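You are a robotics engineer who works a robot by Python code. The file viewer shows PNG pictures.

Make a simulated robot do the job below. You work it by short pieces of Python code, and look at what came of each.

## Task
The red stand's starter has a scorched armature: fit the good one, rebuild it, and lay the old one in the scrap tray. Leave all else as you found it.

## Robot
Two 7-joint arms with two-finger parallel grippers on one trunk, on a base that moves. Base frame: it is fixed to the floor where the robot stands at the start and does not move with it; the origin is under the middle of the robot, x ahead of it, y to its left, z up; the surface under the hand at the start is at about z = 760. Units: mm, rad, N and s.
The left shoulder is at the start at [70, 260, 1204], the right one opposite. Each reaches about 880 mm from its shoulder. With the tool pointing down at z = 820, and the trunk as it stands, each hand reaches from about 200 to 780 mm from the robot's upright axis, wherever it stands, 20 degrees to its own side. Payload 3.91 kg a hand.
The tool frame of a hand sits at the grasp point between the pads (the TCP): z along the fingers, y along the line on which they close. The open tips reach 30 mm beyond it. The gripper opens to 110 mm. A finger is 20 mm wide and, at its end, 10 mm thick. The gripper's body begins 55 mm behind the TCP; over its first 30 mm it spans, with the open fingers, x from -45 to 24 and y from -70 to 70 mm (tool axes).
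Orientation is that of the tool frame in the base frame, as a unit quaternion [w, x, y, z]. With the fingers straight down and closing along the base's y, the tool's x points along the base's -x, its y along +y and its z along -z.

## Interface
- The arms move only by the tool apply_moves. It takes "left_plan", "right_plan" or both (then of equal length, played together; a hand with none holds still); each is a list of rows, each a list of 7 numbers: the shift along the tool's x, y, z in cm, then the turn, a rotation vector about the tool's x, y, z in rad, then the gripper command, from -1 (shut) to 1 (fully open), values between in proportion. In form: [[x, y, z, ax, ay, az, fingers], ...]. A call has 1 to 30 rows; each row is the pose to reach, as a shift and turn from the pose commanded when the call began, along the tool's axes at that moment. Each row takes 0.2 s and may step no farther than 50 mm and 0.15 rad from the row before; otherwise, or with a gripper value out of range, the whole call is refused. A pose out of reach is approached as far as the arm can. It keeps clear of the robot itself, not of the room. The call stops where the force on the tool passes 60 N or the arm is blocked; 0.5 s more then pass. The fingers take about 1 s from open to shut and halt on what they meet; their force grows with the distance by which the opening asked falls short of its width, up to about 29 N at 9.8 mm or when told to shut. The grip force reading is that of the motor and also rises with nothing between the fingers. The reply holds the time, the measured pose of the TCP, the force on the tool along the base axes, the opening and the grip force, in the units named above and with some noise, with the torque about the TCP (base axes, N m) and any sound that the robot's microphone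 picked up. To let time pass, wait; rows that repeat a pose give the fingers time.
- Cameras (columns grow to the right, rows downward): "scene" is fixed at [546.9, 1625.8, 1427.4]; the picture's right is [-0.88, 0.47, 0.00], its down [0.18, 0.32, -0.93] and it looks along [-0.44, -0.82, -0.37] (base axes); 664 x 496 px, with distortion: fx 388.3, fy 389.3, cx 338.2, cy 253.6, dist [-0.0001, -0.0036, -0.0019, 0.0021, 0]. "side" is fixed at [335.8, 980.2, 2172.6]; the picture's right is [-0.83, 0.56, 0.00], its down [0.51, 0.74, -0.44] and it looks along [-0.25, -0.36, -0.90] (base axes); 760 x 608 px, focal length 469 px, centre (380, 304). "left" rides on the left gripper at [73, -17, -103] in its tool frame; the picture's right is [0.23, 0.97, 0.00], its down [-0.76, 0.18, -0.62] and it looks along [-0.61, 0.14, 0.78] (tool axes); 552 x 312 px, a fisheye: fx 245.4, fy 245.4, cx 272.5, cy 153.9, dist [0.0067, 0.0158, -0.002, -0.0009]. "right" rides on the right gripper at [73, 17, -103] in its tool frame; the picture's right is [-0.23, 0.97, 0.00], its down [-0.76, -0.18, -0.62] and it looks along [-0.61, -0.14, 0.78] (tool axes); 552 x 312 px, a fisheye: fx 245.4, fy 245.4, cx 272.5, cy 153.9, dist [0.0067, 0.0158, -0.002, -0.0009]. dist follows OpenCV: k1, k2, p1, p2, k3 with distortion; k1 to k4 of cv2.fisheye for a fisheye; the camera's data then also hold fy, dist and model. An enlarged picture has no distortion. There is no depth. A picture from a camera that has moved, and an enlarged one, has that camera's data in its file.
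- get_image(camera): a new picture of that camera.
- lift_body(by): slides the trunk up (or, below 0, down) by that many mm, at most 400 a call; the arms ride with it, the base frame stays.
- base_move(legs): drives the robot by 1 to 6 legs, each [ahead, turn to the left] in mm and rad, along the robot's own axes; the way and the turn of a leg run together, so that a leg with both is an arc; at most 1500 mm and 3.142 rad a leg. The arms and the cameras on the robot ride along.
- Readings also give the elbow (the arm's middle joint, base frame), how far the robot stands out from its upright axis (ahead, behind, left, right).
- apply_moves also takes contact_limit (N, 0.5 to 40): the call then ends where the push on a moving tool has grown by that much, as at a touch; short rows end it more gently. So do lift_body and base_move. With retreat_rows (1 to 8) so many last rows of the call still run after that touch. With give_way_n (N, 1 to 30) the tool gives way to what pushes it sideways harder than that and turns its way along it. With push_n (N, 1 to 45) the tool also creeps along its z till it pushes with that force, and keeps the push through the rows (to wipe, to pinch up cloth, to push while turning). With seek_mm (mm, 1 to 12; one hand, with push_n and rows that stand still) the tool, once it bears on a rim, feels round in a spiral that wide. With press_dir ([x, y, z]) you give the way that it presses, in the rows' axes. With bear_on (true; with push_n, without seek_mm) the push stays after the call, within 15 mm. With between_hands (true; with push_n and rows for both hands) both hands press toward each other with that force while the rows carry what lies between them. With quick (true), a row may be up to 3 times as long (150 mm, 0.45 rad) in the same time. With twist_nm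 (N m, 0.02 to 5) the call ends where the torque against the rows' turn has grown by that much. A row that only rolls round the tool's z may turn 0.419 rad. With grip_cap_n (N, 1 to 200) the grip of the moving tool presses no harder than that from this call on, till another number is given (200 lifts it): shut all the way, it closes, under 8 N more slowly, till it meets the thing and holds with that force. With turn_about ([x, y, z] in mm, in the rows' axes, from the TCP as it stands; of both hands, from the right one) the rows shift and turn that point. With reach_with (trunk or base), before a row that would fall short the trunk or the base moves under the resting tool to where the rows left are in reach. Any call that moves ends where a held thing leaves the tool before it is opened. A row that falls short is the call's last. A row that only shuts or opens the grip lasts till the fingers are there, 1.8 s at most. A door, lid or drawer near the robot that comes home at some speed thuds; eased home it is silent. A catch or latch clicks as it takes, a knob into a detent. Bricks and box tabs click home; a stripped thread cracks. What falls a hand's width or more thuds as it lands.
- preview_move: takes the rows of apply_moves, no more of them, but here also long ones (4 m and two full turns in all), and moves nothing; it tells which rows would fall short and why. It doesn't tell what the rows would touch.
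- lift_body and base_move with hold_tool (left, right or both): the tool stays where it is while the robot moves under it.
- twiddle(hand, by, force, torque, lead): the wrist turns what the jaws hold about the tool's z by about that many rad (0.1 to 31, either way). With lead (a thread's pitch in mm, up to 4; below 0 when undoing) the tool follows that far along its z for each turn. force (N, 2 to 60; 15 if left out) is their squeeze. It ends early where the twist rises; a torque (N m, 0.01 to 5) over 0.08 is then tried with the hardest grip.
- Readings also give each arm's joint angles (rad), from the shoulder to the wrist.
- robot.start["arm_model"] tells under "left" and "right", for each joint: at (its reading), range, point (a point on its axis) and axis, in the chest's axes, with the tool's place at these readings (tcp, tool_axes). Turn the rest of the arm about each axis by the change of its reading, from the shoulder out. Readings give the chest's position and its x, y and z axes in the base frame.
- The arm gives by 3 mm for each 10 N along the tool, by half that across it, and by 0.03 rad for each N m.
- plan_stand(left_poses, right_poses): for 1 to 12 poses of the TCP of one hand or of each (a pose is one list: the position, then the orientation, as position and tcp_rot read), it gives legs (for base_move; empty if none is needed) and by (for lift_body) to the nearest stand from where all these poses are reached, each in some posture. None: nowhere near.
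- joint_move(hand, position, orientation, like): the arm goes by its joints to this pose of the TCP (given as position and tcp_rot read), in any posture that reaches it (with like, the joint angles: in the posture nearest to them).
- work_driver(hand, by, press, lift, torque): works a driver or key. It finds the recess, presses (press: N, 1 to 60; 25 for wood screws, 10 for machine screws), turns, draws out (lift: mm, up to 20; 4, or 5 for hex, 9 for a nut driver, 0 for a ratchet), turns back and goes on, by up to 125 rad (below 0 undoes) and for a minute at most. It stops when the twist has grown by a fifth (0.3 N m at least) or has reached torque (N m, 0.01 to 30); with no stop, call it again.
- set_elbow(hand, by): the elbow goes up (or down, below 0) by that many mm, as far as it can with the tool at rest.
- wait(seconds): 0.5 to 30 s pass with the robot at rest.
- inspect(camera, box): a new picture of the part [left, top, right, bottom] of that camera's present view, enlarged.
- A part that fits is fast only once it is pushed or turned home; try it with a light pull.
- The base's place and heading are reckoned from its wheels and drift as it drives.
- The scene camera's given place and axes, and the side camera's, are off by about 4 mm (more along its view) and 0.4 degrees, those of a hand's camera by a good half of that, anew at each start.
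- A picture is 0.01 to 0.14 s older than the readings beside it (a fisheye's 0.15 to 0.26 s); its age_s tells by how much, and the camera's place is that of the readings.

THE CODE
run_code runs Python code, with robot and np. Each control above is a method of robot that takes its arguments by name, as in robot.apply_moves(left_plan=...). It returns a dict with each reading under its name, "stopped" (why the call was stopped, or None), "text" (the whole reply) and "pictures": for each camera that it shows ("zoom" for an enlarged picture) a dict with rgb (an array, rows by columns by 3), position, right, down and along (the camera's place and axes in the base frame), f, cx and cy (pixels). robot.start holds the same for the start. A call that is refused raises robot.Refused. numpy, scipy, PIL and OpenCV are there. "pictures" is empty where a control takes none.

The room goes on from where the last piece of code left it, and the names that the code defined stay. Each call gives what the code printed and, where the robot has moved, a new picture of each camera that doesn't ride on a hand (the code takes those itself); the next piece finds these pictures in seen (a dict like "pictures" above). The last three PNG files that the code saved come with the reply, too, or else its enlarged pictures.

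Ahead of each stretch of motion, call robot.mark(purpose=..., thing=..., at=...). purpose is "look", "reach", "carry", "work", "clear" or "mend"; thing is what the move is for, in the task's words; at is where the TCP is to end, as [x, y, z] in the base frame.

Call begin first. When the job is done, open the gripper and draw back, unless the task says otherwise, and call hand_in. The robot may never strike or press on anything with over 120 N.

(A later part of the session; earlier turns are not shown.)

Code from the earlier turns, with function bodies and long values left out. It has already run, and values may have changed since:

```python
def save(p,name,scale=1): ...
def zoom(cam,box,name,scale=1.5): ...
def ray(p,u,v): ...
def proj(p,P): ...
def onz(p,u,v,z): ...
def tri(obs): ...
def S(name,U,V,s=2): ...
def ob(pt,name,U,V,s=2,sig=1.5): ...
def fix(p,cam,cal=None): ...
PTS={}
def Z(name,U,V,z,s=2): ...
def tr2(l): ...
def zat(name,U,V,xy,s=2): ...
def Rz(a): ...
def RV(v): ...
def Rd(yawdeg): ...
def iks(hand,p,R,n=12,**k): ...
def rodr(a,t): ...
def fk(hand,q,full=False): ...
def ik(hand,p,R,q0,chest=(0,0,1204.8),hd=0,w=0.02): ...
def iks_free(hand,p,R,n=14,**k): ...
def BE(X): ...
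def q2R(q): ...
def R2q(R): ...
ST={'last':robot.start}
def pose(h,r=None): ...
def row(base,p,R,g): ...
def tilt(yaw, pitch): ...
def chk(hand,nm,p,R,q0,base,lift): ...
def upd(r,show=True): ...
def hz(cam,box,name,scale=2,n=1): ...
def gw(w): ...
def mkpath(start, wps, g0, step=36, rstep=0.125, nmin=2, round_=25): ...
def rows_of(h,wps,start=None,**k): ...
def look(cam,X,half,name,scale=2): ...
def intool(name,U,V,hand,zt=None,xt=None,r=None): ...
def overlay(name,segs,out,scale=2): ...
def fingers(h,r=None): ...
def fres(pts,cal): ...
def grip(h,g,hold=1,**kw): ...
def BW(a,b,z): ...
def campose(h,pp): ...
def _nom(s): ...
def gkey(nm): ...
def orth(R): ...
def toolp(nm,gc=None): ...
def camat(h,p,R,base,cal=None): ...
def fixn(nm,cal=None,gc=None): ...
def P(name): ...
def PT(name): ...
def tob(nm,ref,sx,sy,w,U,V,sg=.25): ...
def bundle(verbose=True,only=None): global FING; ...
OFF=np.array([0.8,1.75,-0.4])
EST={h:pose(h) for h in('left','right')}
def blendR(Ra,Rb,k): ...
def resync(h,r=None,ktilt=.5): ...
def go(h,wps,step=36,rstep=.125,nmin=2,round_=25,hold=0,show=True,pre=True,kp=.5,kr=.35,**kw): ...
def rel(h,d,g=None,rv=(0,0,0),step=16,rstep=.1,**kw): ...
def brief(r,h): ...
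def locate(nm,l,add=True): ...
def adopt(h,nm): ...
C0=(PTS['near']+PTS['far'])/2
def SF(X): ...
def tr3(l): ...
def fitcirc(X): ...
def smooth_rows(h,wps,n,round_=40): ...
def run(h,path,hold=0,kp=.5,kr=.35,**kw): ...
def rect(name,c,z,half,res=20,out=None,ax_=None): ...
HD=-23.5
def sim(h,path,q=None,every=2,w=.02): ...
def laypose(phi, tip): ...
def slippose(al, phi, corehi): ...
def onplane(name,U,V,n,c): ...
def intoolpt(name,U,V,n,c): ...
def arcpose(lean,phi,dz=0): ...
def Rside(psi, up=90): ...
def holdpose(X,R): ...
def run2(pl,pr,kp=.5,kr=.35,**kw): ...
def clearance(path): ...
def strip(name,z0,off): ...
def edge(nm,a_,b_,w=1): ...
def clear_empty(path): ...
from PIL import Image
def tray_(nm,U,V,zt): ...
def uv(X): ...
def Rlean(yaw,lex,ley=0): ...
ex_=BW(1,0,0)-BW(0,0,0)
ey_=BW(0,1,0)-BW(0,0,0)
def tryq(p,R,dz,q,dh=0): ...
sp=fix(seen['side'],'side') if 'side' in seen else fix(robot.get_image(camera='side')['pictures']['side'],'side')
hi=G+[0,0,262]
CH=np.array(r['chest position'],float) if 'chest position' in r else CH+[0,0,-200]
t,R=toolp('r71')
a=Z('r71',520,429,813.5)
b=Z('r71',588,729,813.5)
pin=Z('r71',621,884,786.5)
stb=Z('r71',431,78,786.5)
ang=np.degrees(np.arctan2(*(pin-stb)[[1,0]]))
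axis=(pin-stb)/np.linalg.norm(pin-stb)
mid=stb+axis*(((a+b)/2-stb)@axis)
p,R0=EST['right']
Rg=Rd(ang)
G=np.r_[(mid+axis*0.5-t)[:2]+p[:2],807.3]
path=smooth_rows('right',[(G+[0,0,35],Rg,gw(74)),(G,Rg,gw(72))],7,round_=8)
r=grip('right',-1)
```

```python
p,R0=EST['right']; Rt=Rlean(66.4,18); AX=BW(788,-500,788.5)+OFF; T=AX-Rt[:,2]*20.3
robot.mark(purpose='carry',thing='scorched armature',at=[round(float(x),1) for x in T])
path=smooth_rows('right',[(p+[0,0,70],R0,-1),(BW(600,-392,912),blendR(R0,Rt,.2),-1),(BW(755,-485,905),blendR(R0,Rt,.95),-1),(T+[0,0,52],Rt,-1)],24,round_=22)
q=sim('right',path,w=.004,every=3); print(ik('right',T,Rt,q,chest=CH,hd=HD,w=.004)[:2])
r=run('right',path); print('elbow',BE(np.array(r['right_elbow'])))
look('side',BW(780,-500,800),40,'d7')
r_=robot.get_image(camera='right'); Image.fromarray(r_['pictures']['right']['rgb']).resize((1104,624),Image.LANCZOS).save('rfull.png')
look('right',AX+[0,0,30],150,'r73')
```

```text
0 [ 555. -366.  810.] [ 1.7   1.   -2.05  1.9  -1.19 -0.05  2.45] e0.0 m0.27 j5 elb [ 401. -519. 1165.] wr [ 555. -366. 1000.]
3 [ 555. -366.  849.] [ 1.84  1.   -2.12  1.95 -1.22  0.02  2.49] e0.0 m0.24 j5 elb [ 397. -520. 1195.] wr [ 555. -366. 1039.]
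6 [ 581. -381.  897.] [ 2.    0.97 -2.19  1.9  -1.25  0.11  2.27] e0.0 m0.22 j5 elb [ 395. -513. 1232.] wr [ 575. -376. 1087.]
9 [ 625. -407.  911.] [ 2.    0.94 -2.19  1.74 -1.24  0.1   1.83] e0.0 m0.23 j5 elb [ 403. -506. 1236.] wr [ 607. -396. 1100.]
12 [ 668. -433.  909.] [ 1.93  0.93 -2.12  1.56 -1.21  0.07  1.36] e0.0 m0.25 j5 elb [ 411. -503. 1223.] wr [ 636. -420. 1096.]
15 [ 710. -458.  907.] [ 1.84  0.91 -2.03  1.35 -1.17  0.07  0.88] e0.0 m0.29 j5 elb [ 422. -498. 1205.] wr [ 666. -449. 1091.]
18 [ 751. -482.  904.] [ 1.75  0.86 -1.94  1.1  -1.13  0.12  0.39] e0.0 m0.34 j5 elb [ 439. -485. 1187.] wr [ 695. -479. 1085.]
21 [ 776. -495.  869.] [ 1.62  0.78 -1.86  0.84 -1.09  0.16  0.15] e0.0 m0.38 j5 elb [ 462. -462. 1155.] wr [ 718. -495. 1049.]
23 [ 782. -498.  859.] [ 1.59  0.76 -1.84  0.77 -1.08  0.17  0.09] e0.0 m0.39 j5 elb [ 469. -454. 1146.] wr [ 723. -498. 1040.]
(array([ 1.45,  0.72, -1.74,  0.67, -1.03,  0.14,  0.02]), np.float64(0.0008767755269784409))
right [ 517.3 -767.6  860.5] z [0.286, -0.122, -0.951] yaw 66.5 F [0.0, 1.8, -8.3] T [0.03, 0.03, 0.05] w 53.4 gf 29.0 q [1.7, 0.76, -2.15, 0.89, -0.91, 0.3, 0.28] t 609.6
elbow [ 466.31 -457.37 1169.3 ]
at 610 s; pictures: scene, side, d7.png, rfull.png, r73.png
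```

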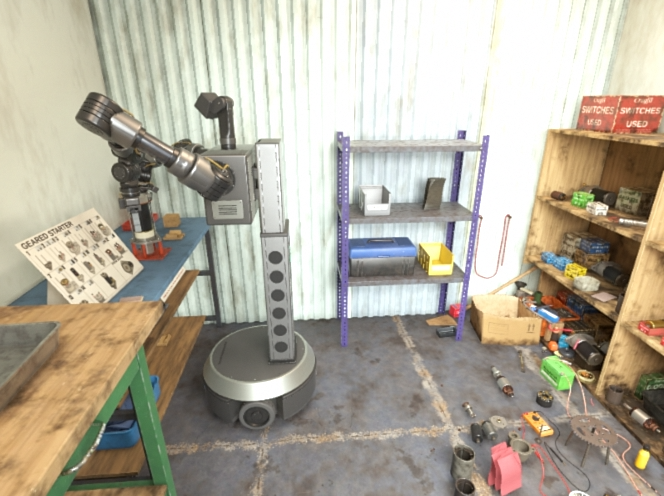

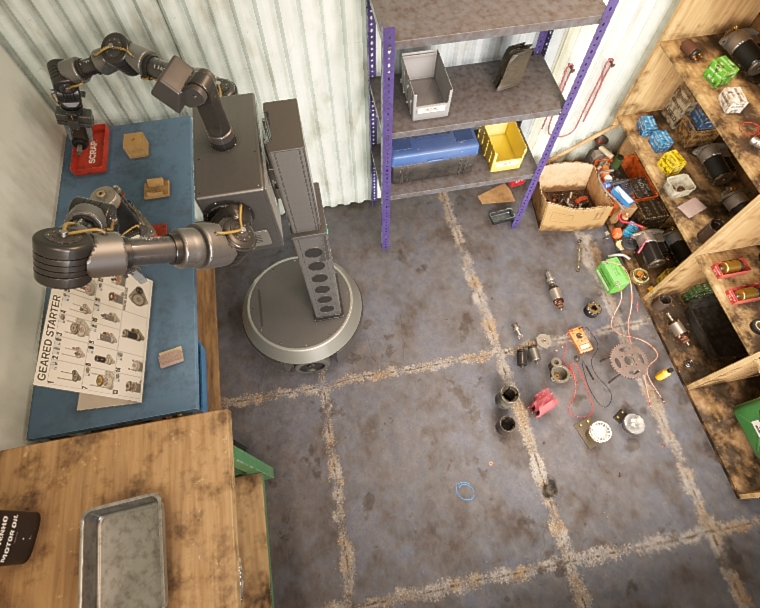

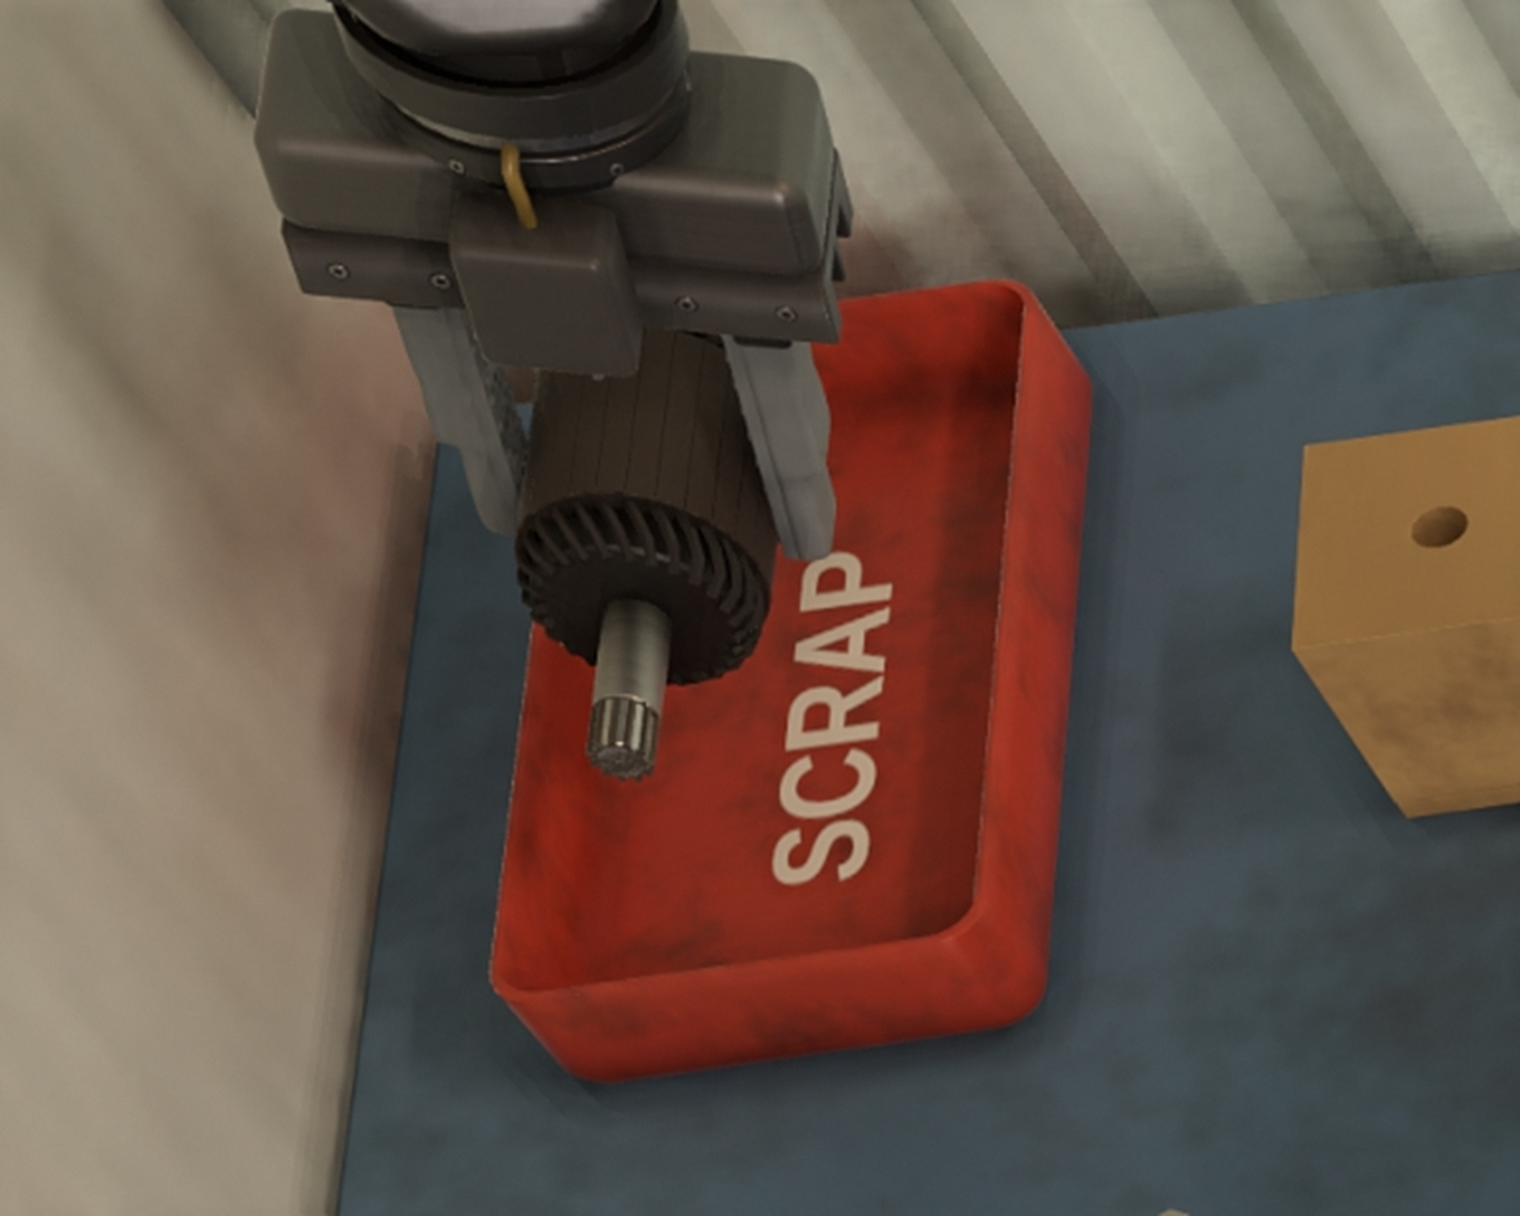

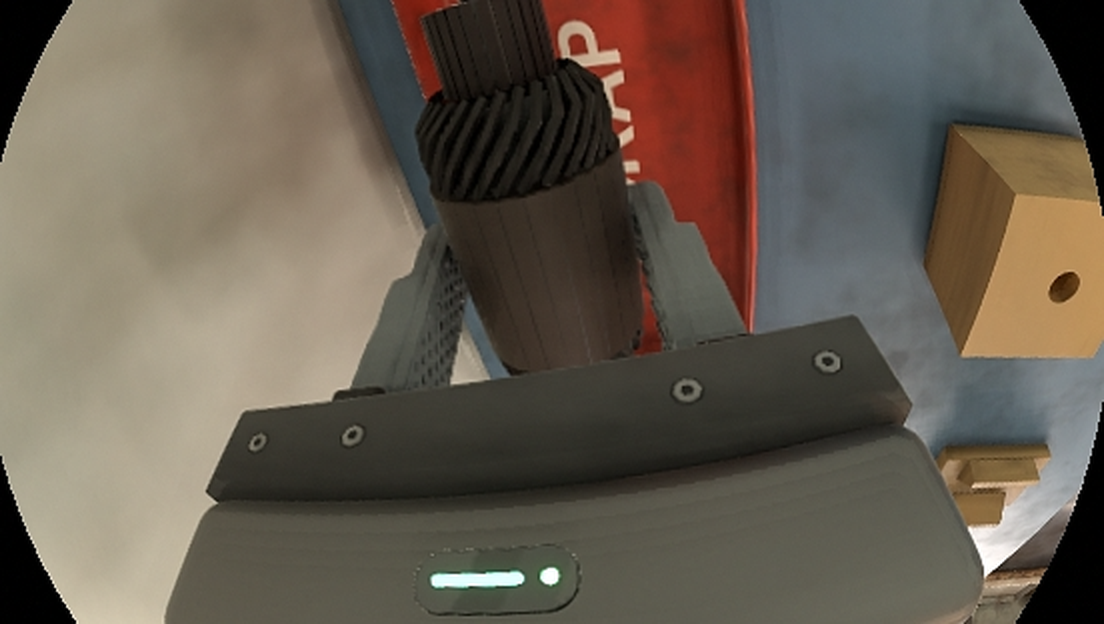

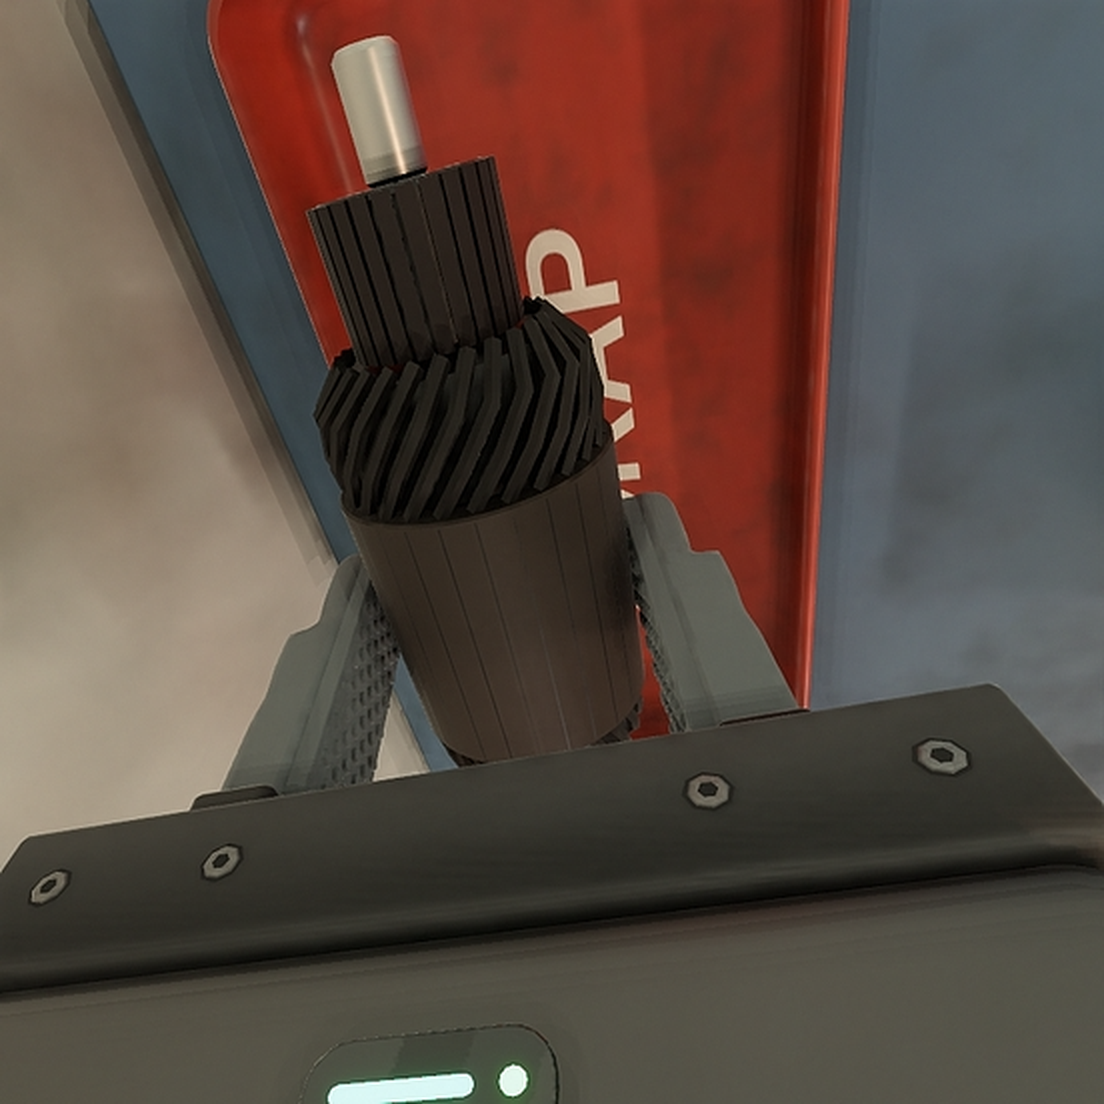

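```python
t,R=toolp('r73'); axp=t+R[:,2]*20.3; print('axis',BE(axp))
print('pinion (side)',BE(Z('d7',623,762,axp[2])),'stub (hand)',BE(Z('r73',362,52,axp[2])))
for nm,l in [('r73',[(848,10),(830,350),(808,700),(208,40),(265,205),(328,365)]),('d7',[(1021,310),(975,900),(940,934),(520,993),(493,970),(530,640),(900,292)])]:
    print(nm,[BE(Z(nm,U,V,795))[:2].round(1).tolist() for U,V in l])
print('rim height check',[ (z,BE(Z('r73',830,350,z))[0].round(1),BE(Z('d7',998,600,z))[0].round(1),BE(Z('r73',265,205,z))[0].round(1),BE(Z('d7',512,800,z))[0].round(1)) for z in(790,795,800)])
```

```text
axis [ 787.92 -497.32  840.1 ]
pinion (side) [ 788.91 -408.14  840.1 ] stub (hand) [ 788.24 -586.21  840.1 ]
r73 [[724.1, -575.6], [723.6, -523.4], [723.5, -424.4], [843.5, -601.3], [844.7, -573.0], [843.8, -537.2]]
d7 [[730.2, -599.0], [727.5, -394.0], [735.3, -384.2], [836.7, -383.6], [844.1, -392.5], [845.8, -503.5], [762.0, -611.4]]
rim height check [(790, np.float64(723.4), np.float64(731.9), np.float64(848.2), np.float64(848.4)), (795, np.float64(723.6), np.float64(728.9), np.float64(844.7), np.float64(845.0)), (800, np.float64(723.8), np.float64(726.0), np.float64(841.2), np.float64(841.6))]
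at 610 s; pictures: none, as the robot has not moved
```

```python
p,R=EST['right']
path=[(p+[0,0,-z],R,-1) for z in(4,10,16,22,28,34,39,43,46,48.5,50.5,52.5,54.5,56.5,58)]
r=run('right',path,contact_limit=6)
look('side',BW(780,-500,800),40,'d8')
```

```text
right [ 516.6 -768.2  809.5] z [0.281, -0.123, -0.952] yaw 66.4 F [0.4, -0.1, -6.5] T [0.15, -0.02, -0.02] w 53.4 gf 29.3 q [1.58, 0.73, -2.13, 0.82, -0.83, 0.3, 0.28] t 613.1
   >> stopped in row 14 (right hand): the force on the tool changed by as much as was asked; the commanded pose now lies on the row's line, as far along as the tool got |
at 613 s; pictures: scene, side, d8.png
```

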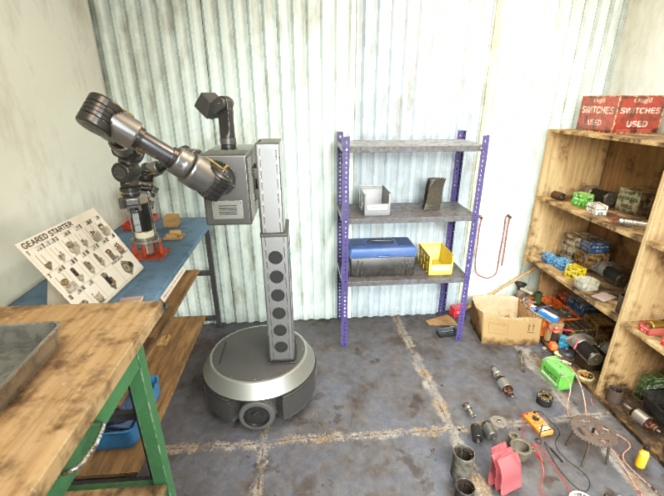

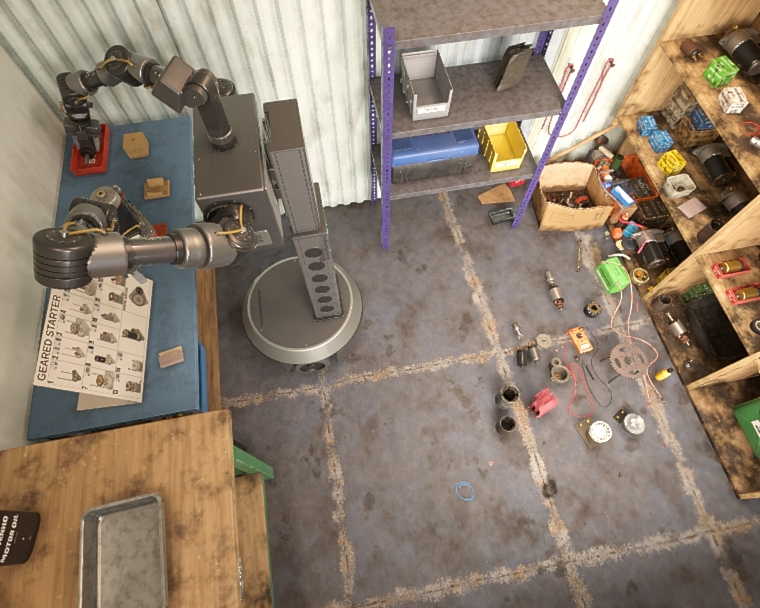

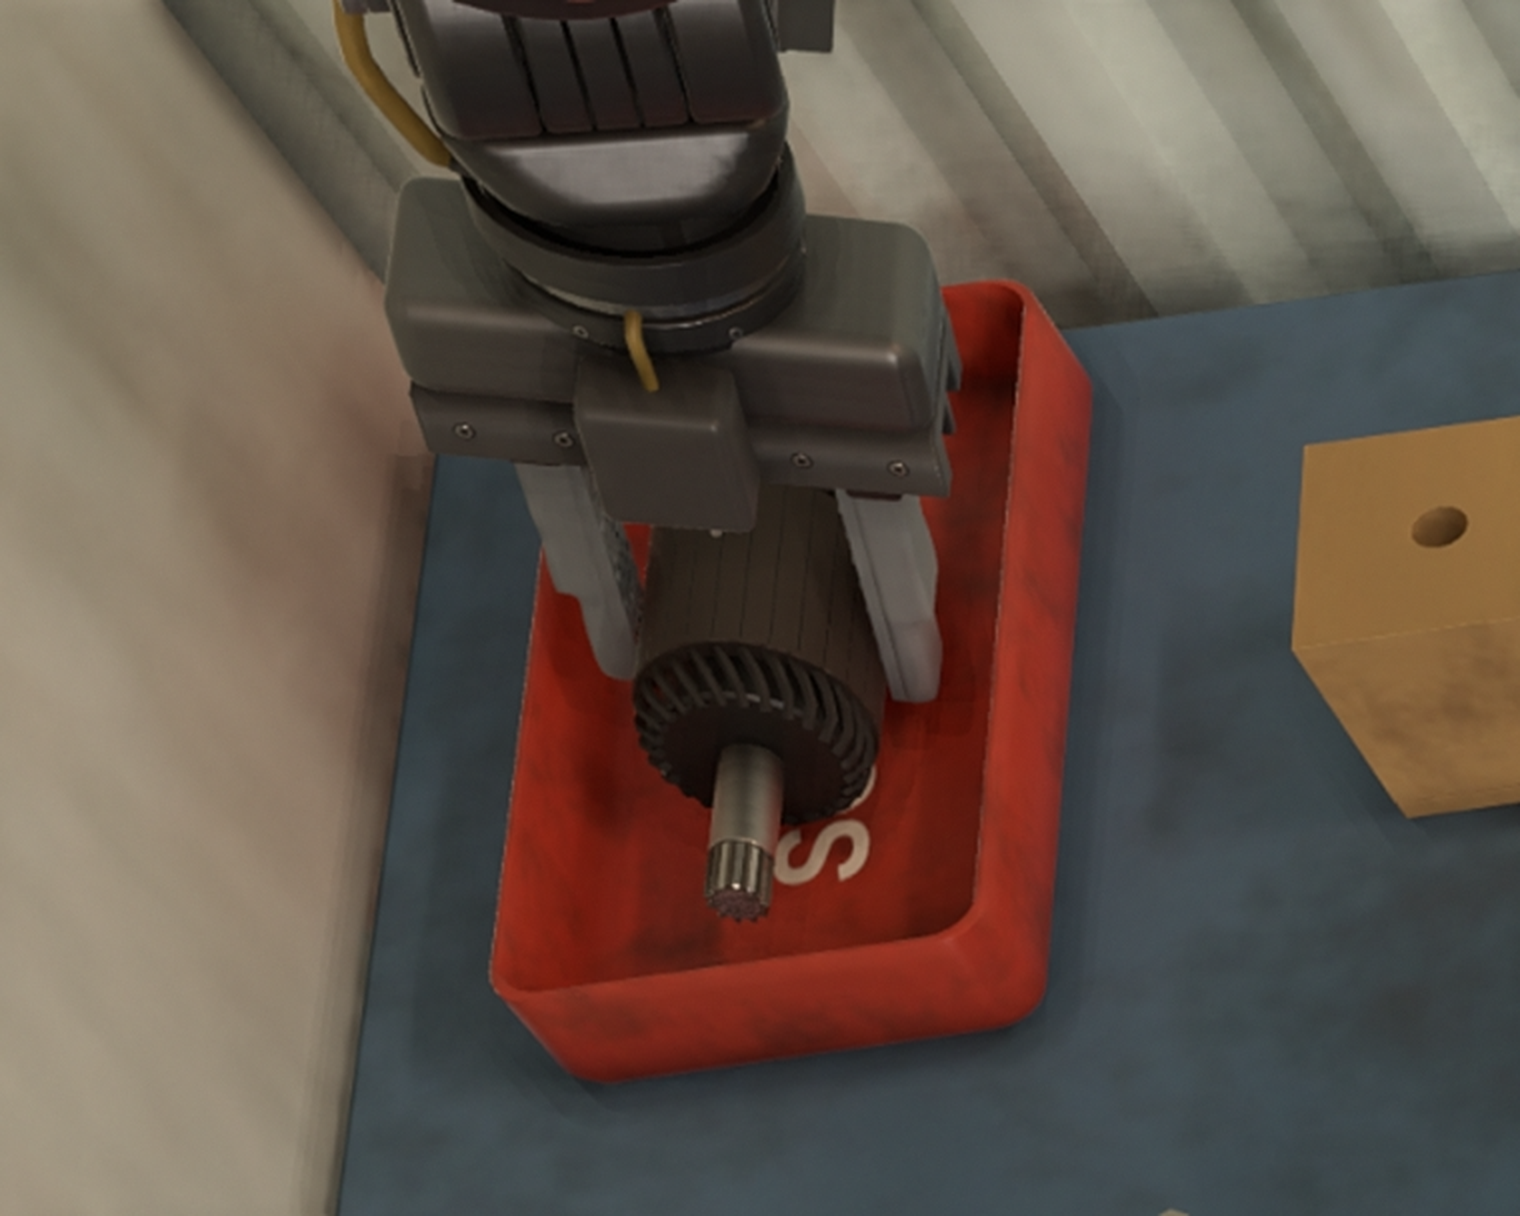

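```python
end=BW(610,-385,1010)
robot.mark(purpose='clear',thing='scorched armature',at=[round(float(x),1) for x in end])
r=grip('right',gw(64))
p,R=EST['right']; n=14
pr=smooth_rows('right',[(p-R[:,2]*65,R,gw(64)),(end,Rd(66.4),1.0)],n,round_=20)
pL,RL=EST['left']
pl=smooth_rows('left',[(pL+[0,10,150],RL,1.0)],n)
sim('right',pr,w=.004,every=4)
r=run2(pl,pr)
look('side',BW(700,-450,780),48,'d9')
look('scene',np.array([519,-240,930.]),42,'s46')
look('scene',np.array([519,-240,1030.]),20,'s47')
```

```text
right [ 516.8 -768.5  808.9] z [0.279, -0.122, -0.953] yaw 66.5 F [-1.2, 0.8, -0.4] T [-0.01, -0.03, -0.01] w 64.1 gf 0.1 q [1.58, 0.73, -2.13, 0.8, -0.83, 0.31, 0.27] t 614.7
0 [ 780. -497.  813.] [ 1.47  0.74 -1.75  0.71 -1.03  0.13  0.04] e0.0 m0.43 j5 elb [ 471. -449. 1114.] wr [ 721. -497.  994.]
4 [ 746. -486.  885.] [ 1.7   0.87 -1.92  1.08 -1.11  0.12  0.25] e0.0 m0.35 j5 elb [ 438. -487. 1175.] wr [ 693. -487. 1067.]
8 [ 666. -427.  958.] [ 2.07  0.89 -2.21  1.51 -1.25  0.26  0.59] e0.0 m0.22 j5 elb [ 409. -493. 1259.] wr [ 644. -427. 1147.]
12 [ 613. -387. 1008.] [ 2.29  0.83 -2.34  1.73 -1.3   0.42  0.77] e0.0 m0.17 j5 elb [ 391. -481. 1312.] wr [ 612. -387. 1198.]
13 [ 610. -385. 1010.] [ 2.3   0.83 -2.35  1.74 -1.3   0.43  0.78] e0.0 m0.17 j5 elb [ 390. -480. 1315.] wr [ 610. -385. 1200.]
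left [ 539.4   37.6 1144.6] z [0.0, -0.006, -1.0] yaw 0.1 F [-0.3, 0.3, 0.5] T [-0.01, 0.02, 0.04] w 109.8 gf 0.1 q [2.66, 0.51, -2.08, 2.22, -1.06, 0.79, -2.63] t 617.8
right [ 404.9 -597.4 1008.4] z [-0.0, -0.007, -1.0] yaw 66.3 F [0.2, 0.1, 0.4] T [-0.06, -0.02, -0.04] w 110.1 gf 0.0 q [2.27, 0.85, -2.28, 1.73, -1.35, 0.4, 0.77] t 617.8
at 618 s; pictures: scene, side, d9.png, s46.png, s47.png
```

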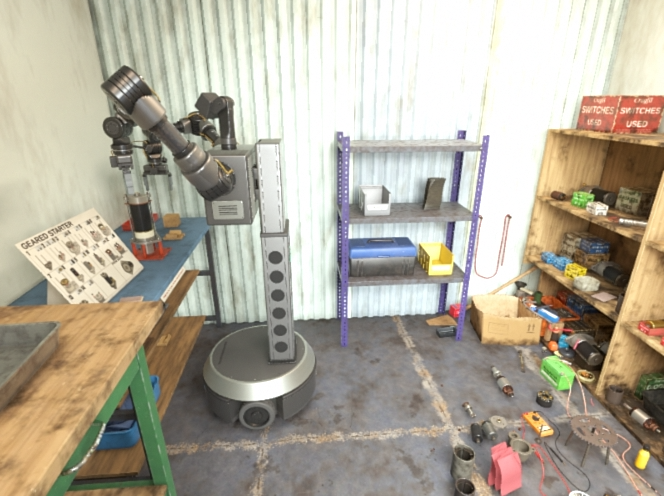

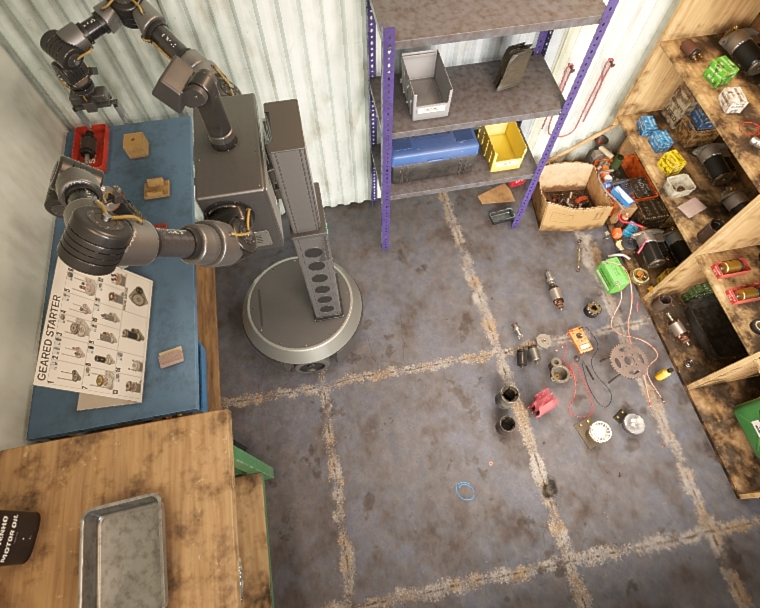

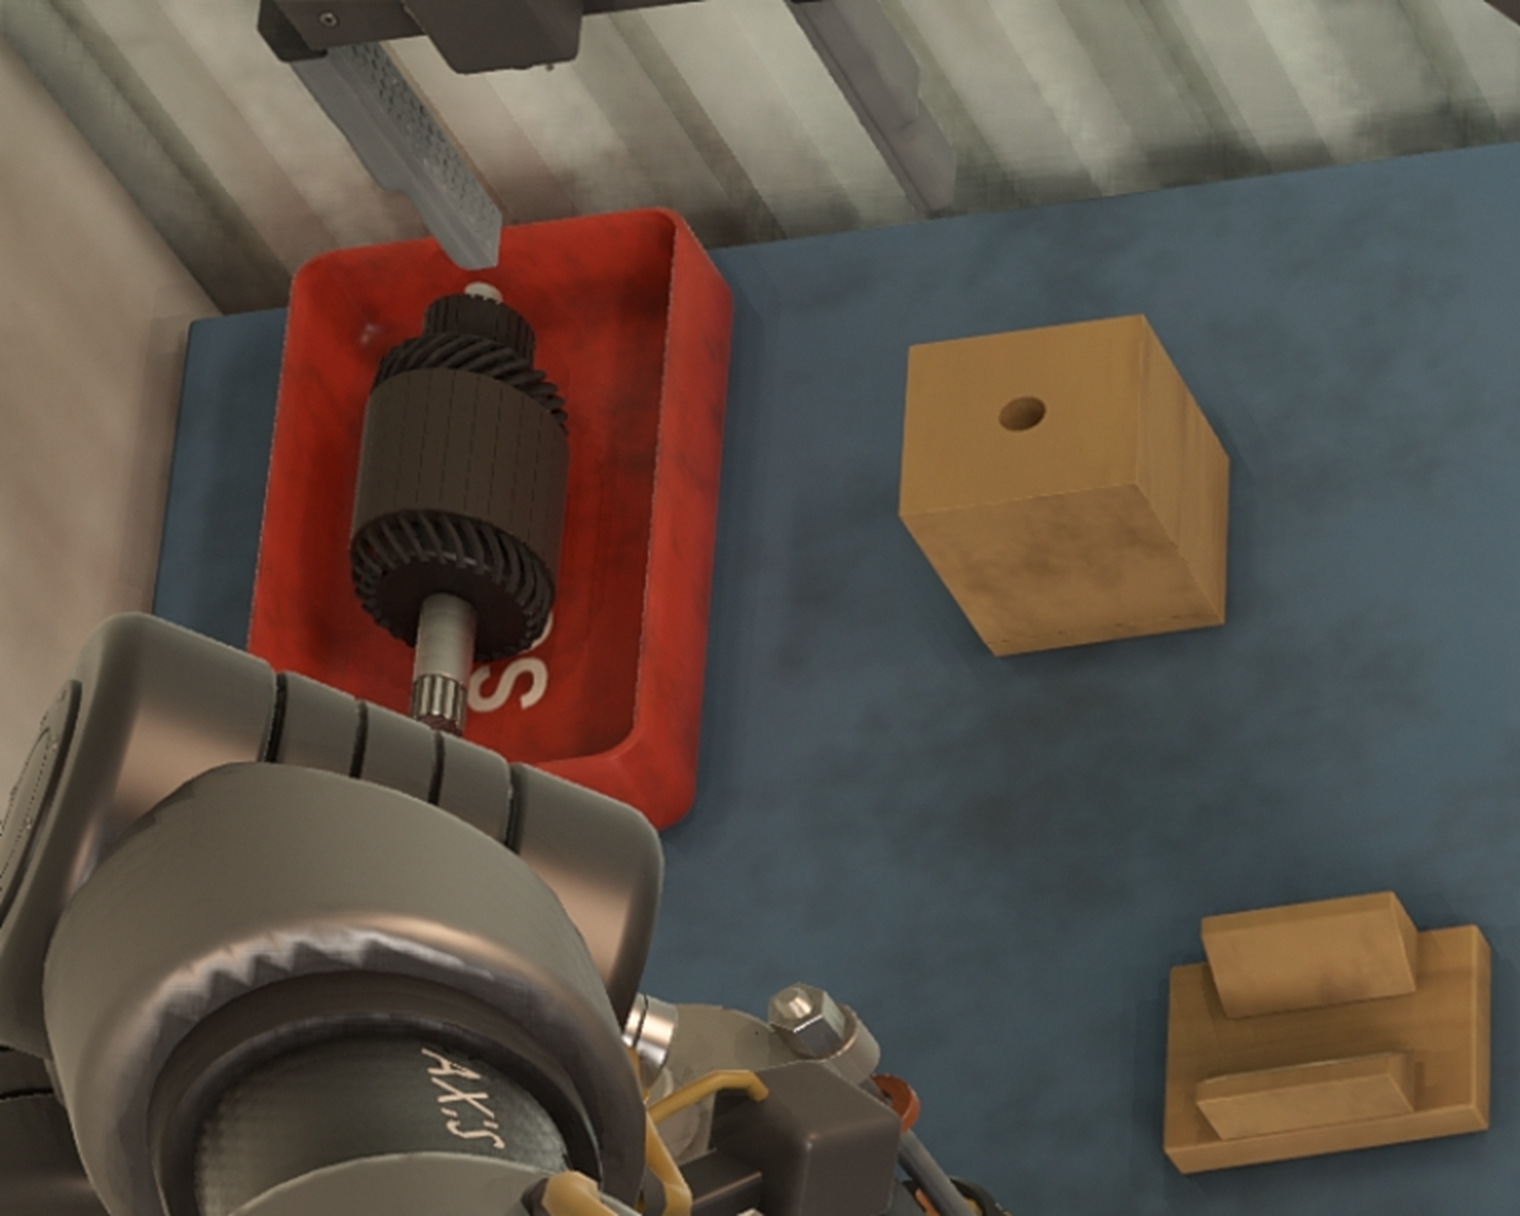

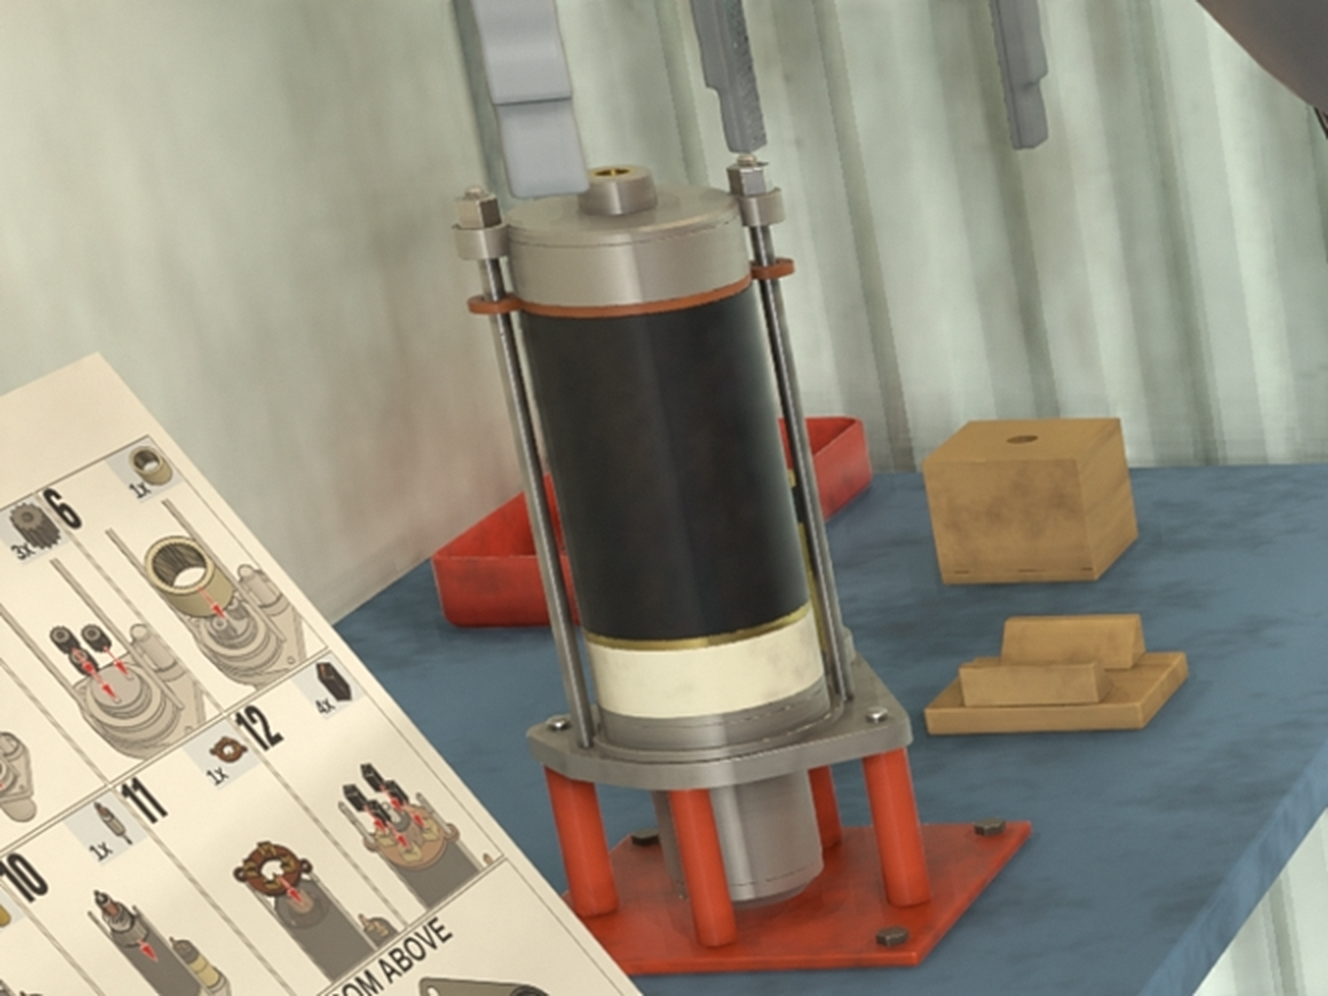

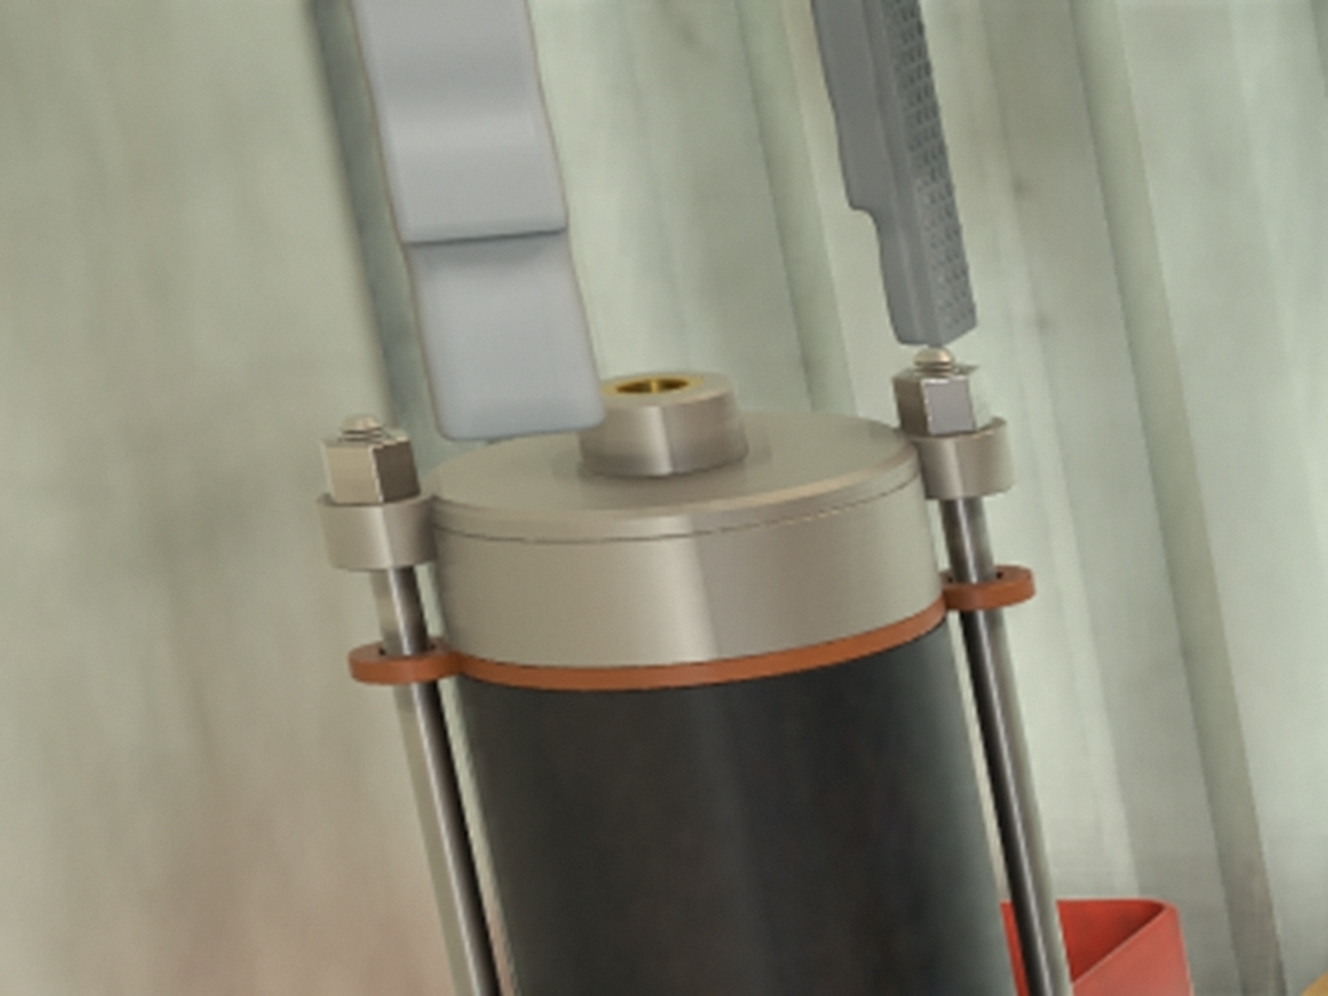

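```python
print('boss',zat('s47',652,386,C0),'nuts',zat('s47',366,436,PTS['far']),zat('s47',936,369,PTS['near']),'was',zat('s3',476,634,C0),zat('s3',187,686,PTS['far']),zat('s3',759,616,PTS['near']))
a=robot.start['pictures']['side']['rgb']; b=robot.get_image(camera='side')['pictures']['side']['rgb']
Image.fromarray(np.hstack([a[90:460,0:300],b[90:460,0:300]])).resize((1500,925),Image.LANCZOS).save('cmp.png')
r_=robot.get_image(camera='right'); Image.fromarray(r_['pictures']['right']['rgb']).resize((1104,624),Image.LANCZOS).save('rfull.png')
```

```text
boss (np.float64(1051.4), 0.3) nuts (np.float64(1048.6), -0.3) (np.float64(1048.7), 0.5) was (np.float64(1051.5), 0.2) (np.float64(1048.4), 0.2) (np.float64(1049.0), 0.6)
at 618 s; pictures: cmp.png, rfull.png
```

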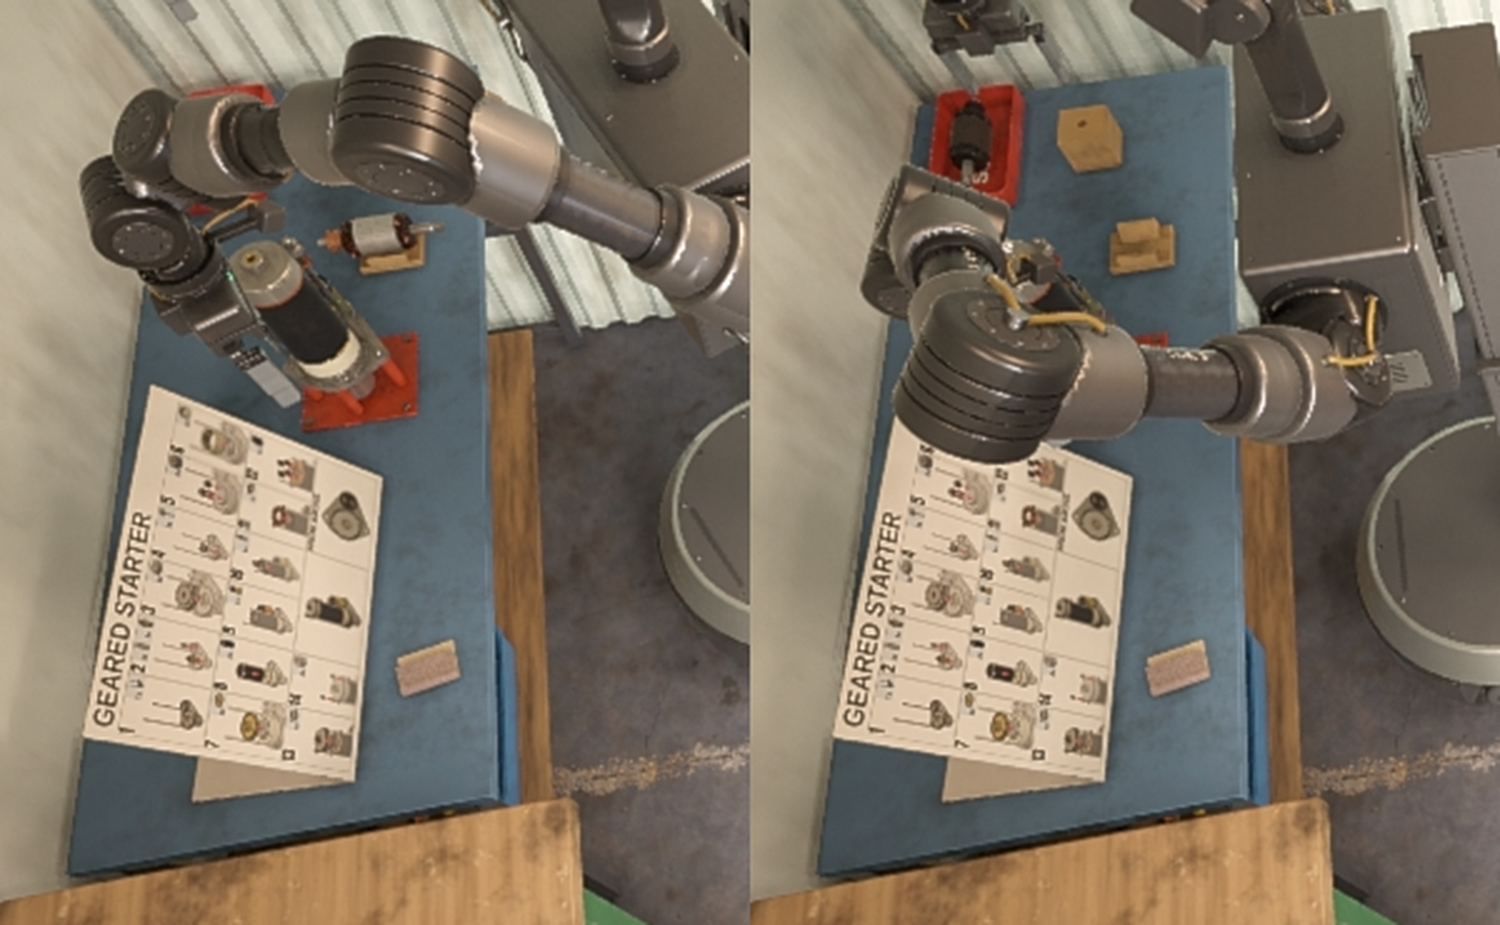

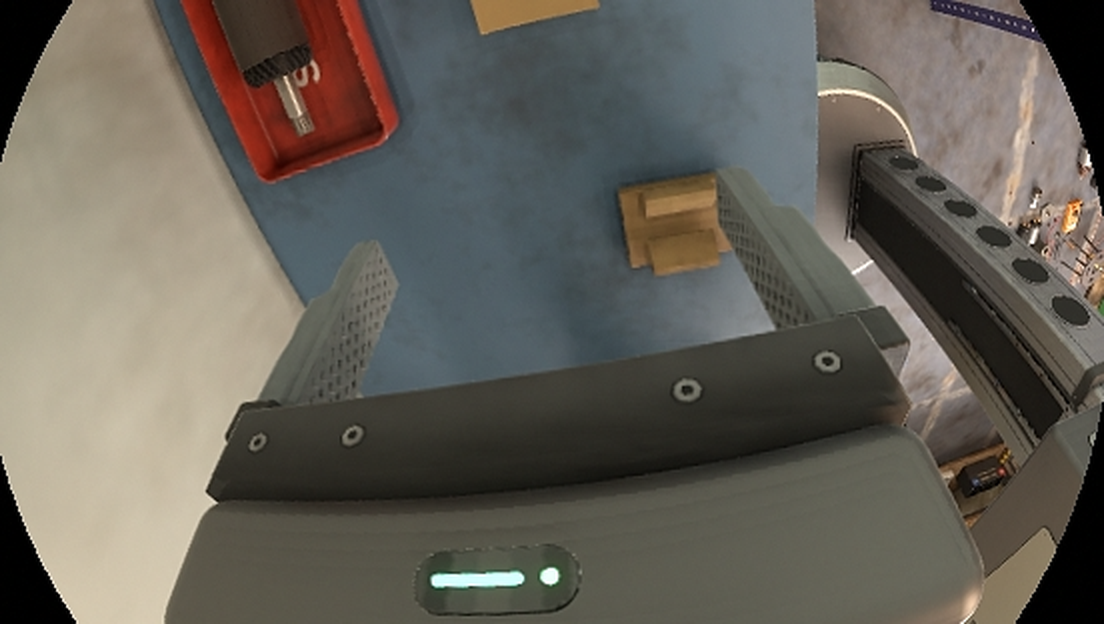

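Request:
hand_in()

```text
Handed in.
```

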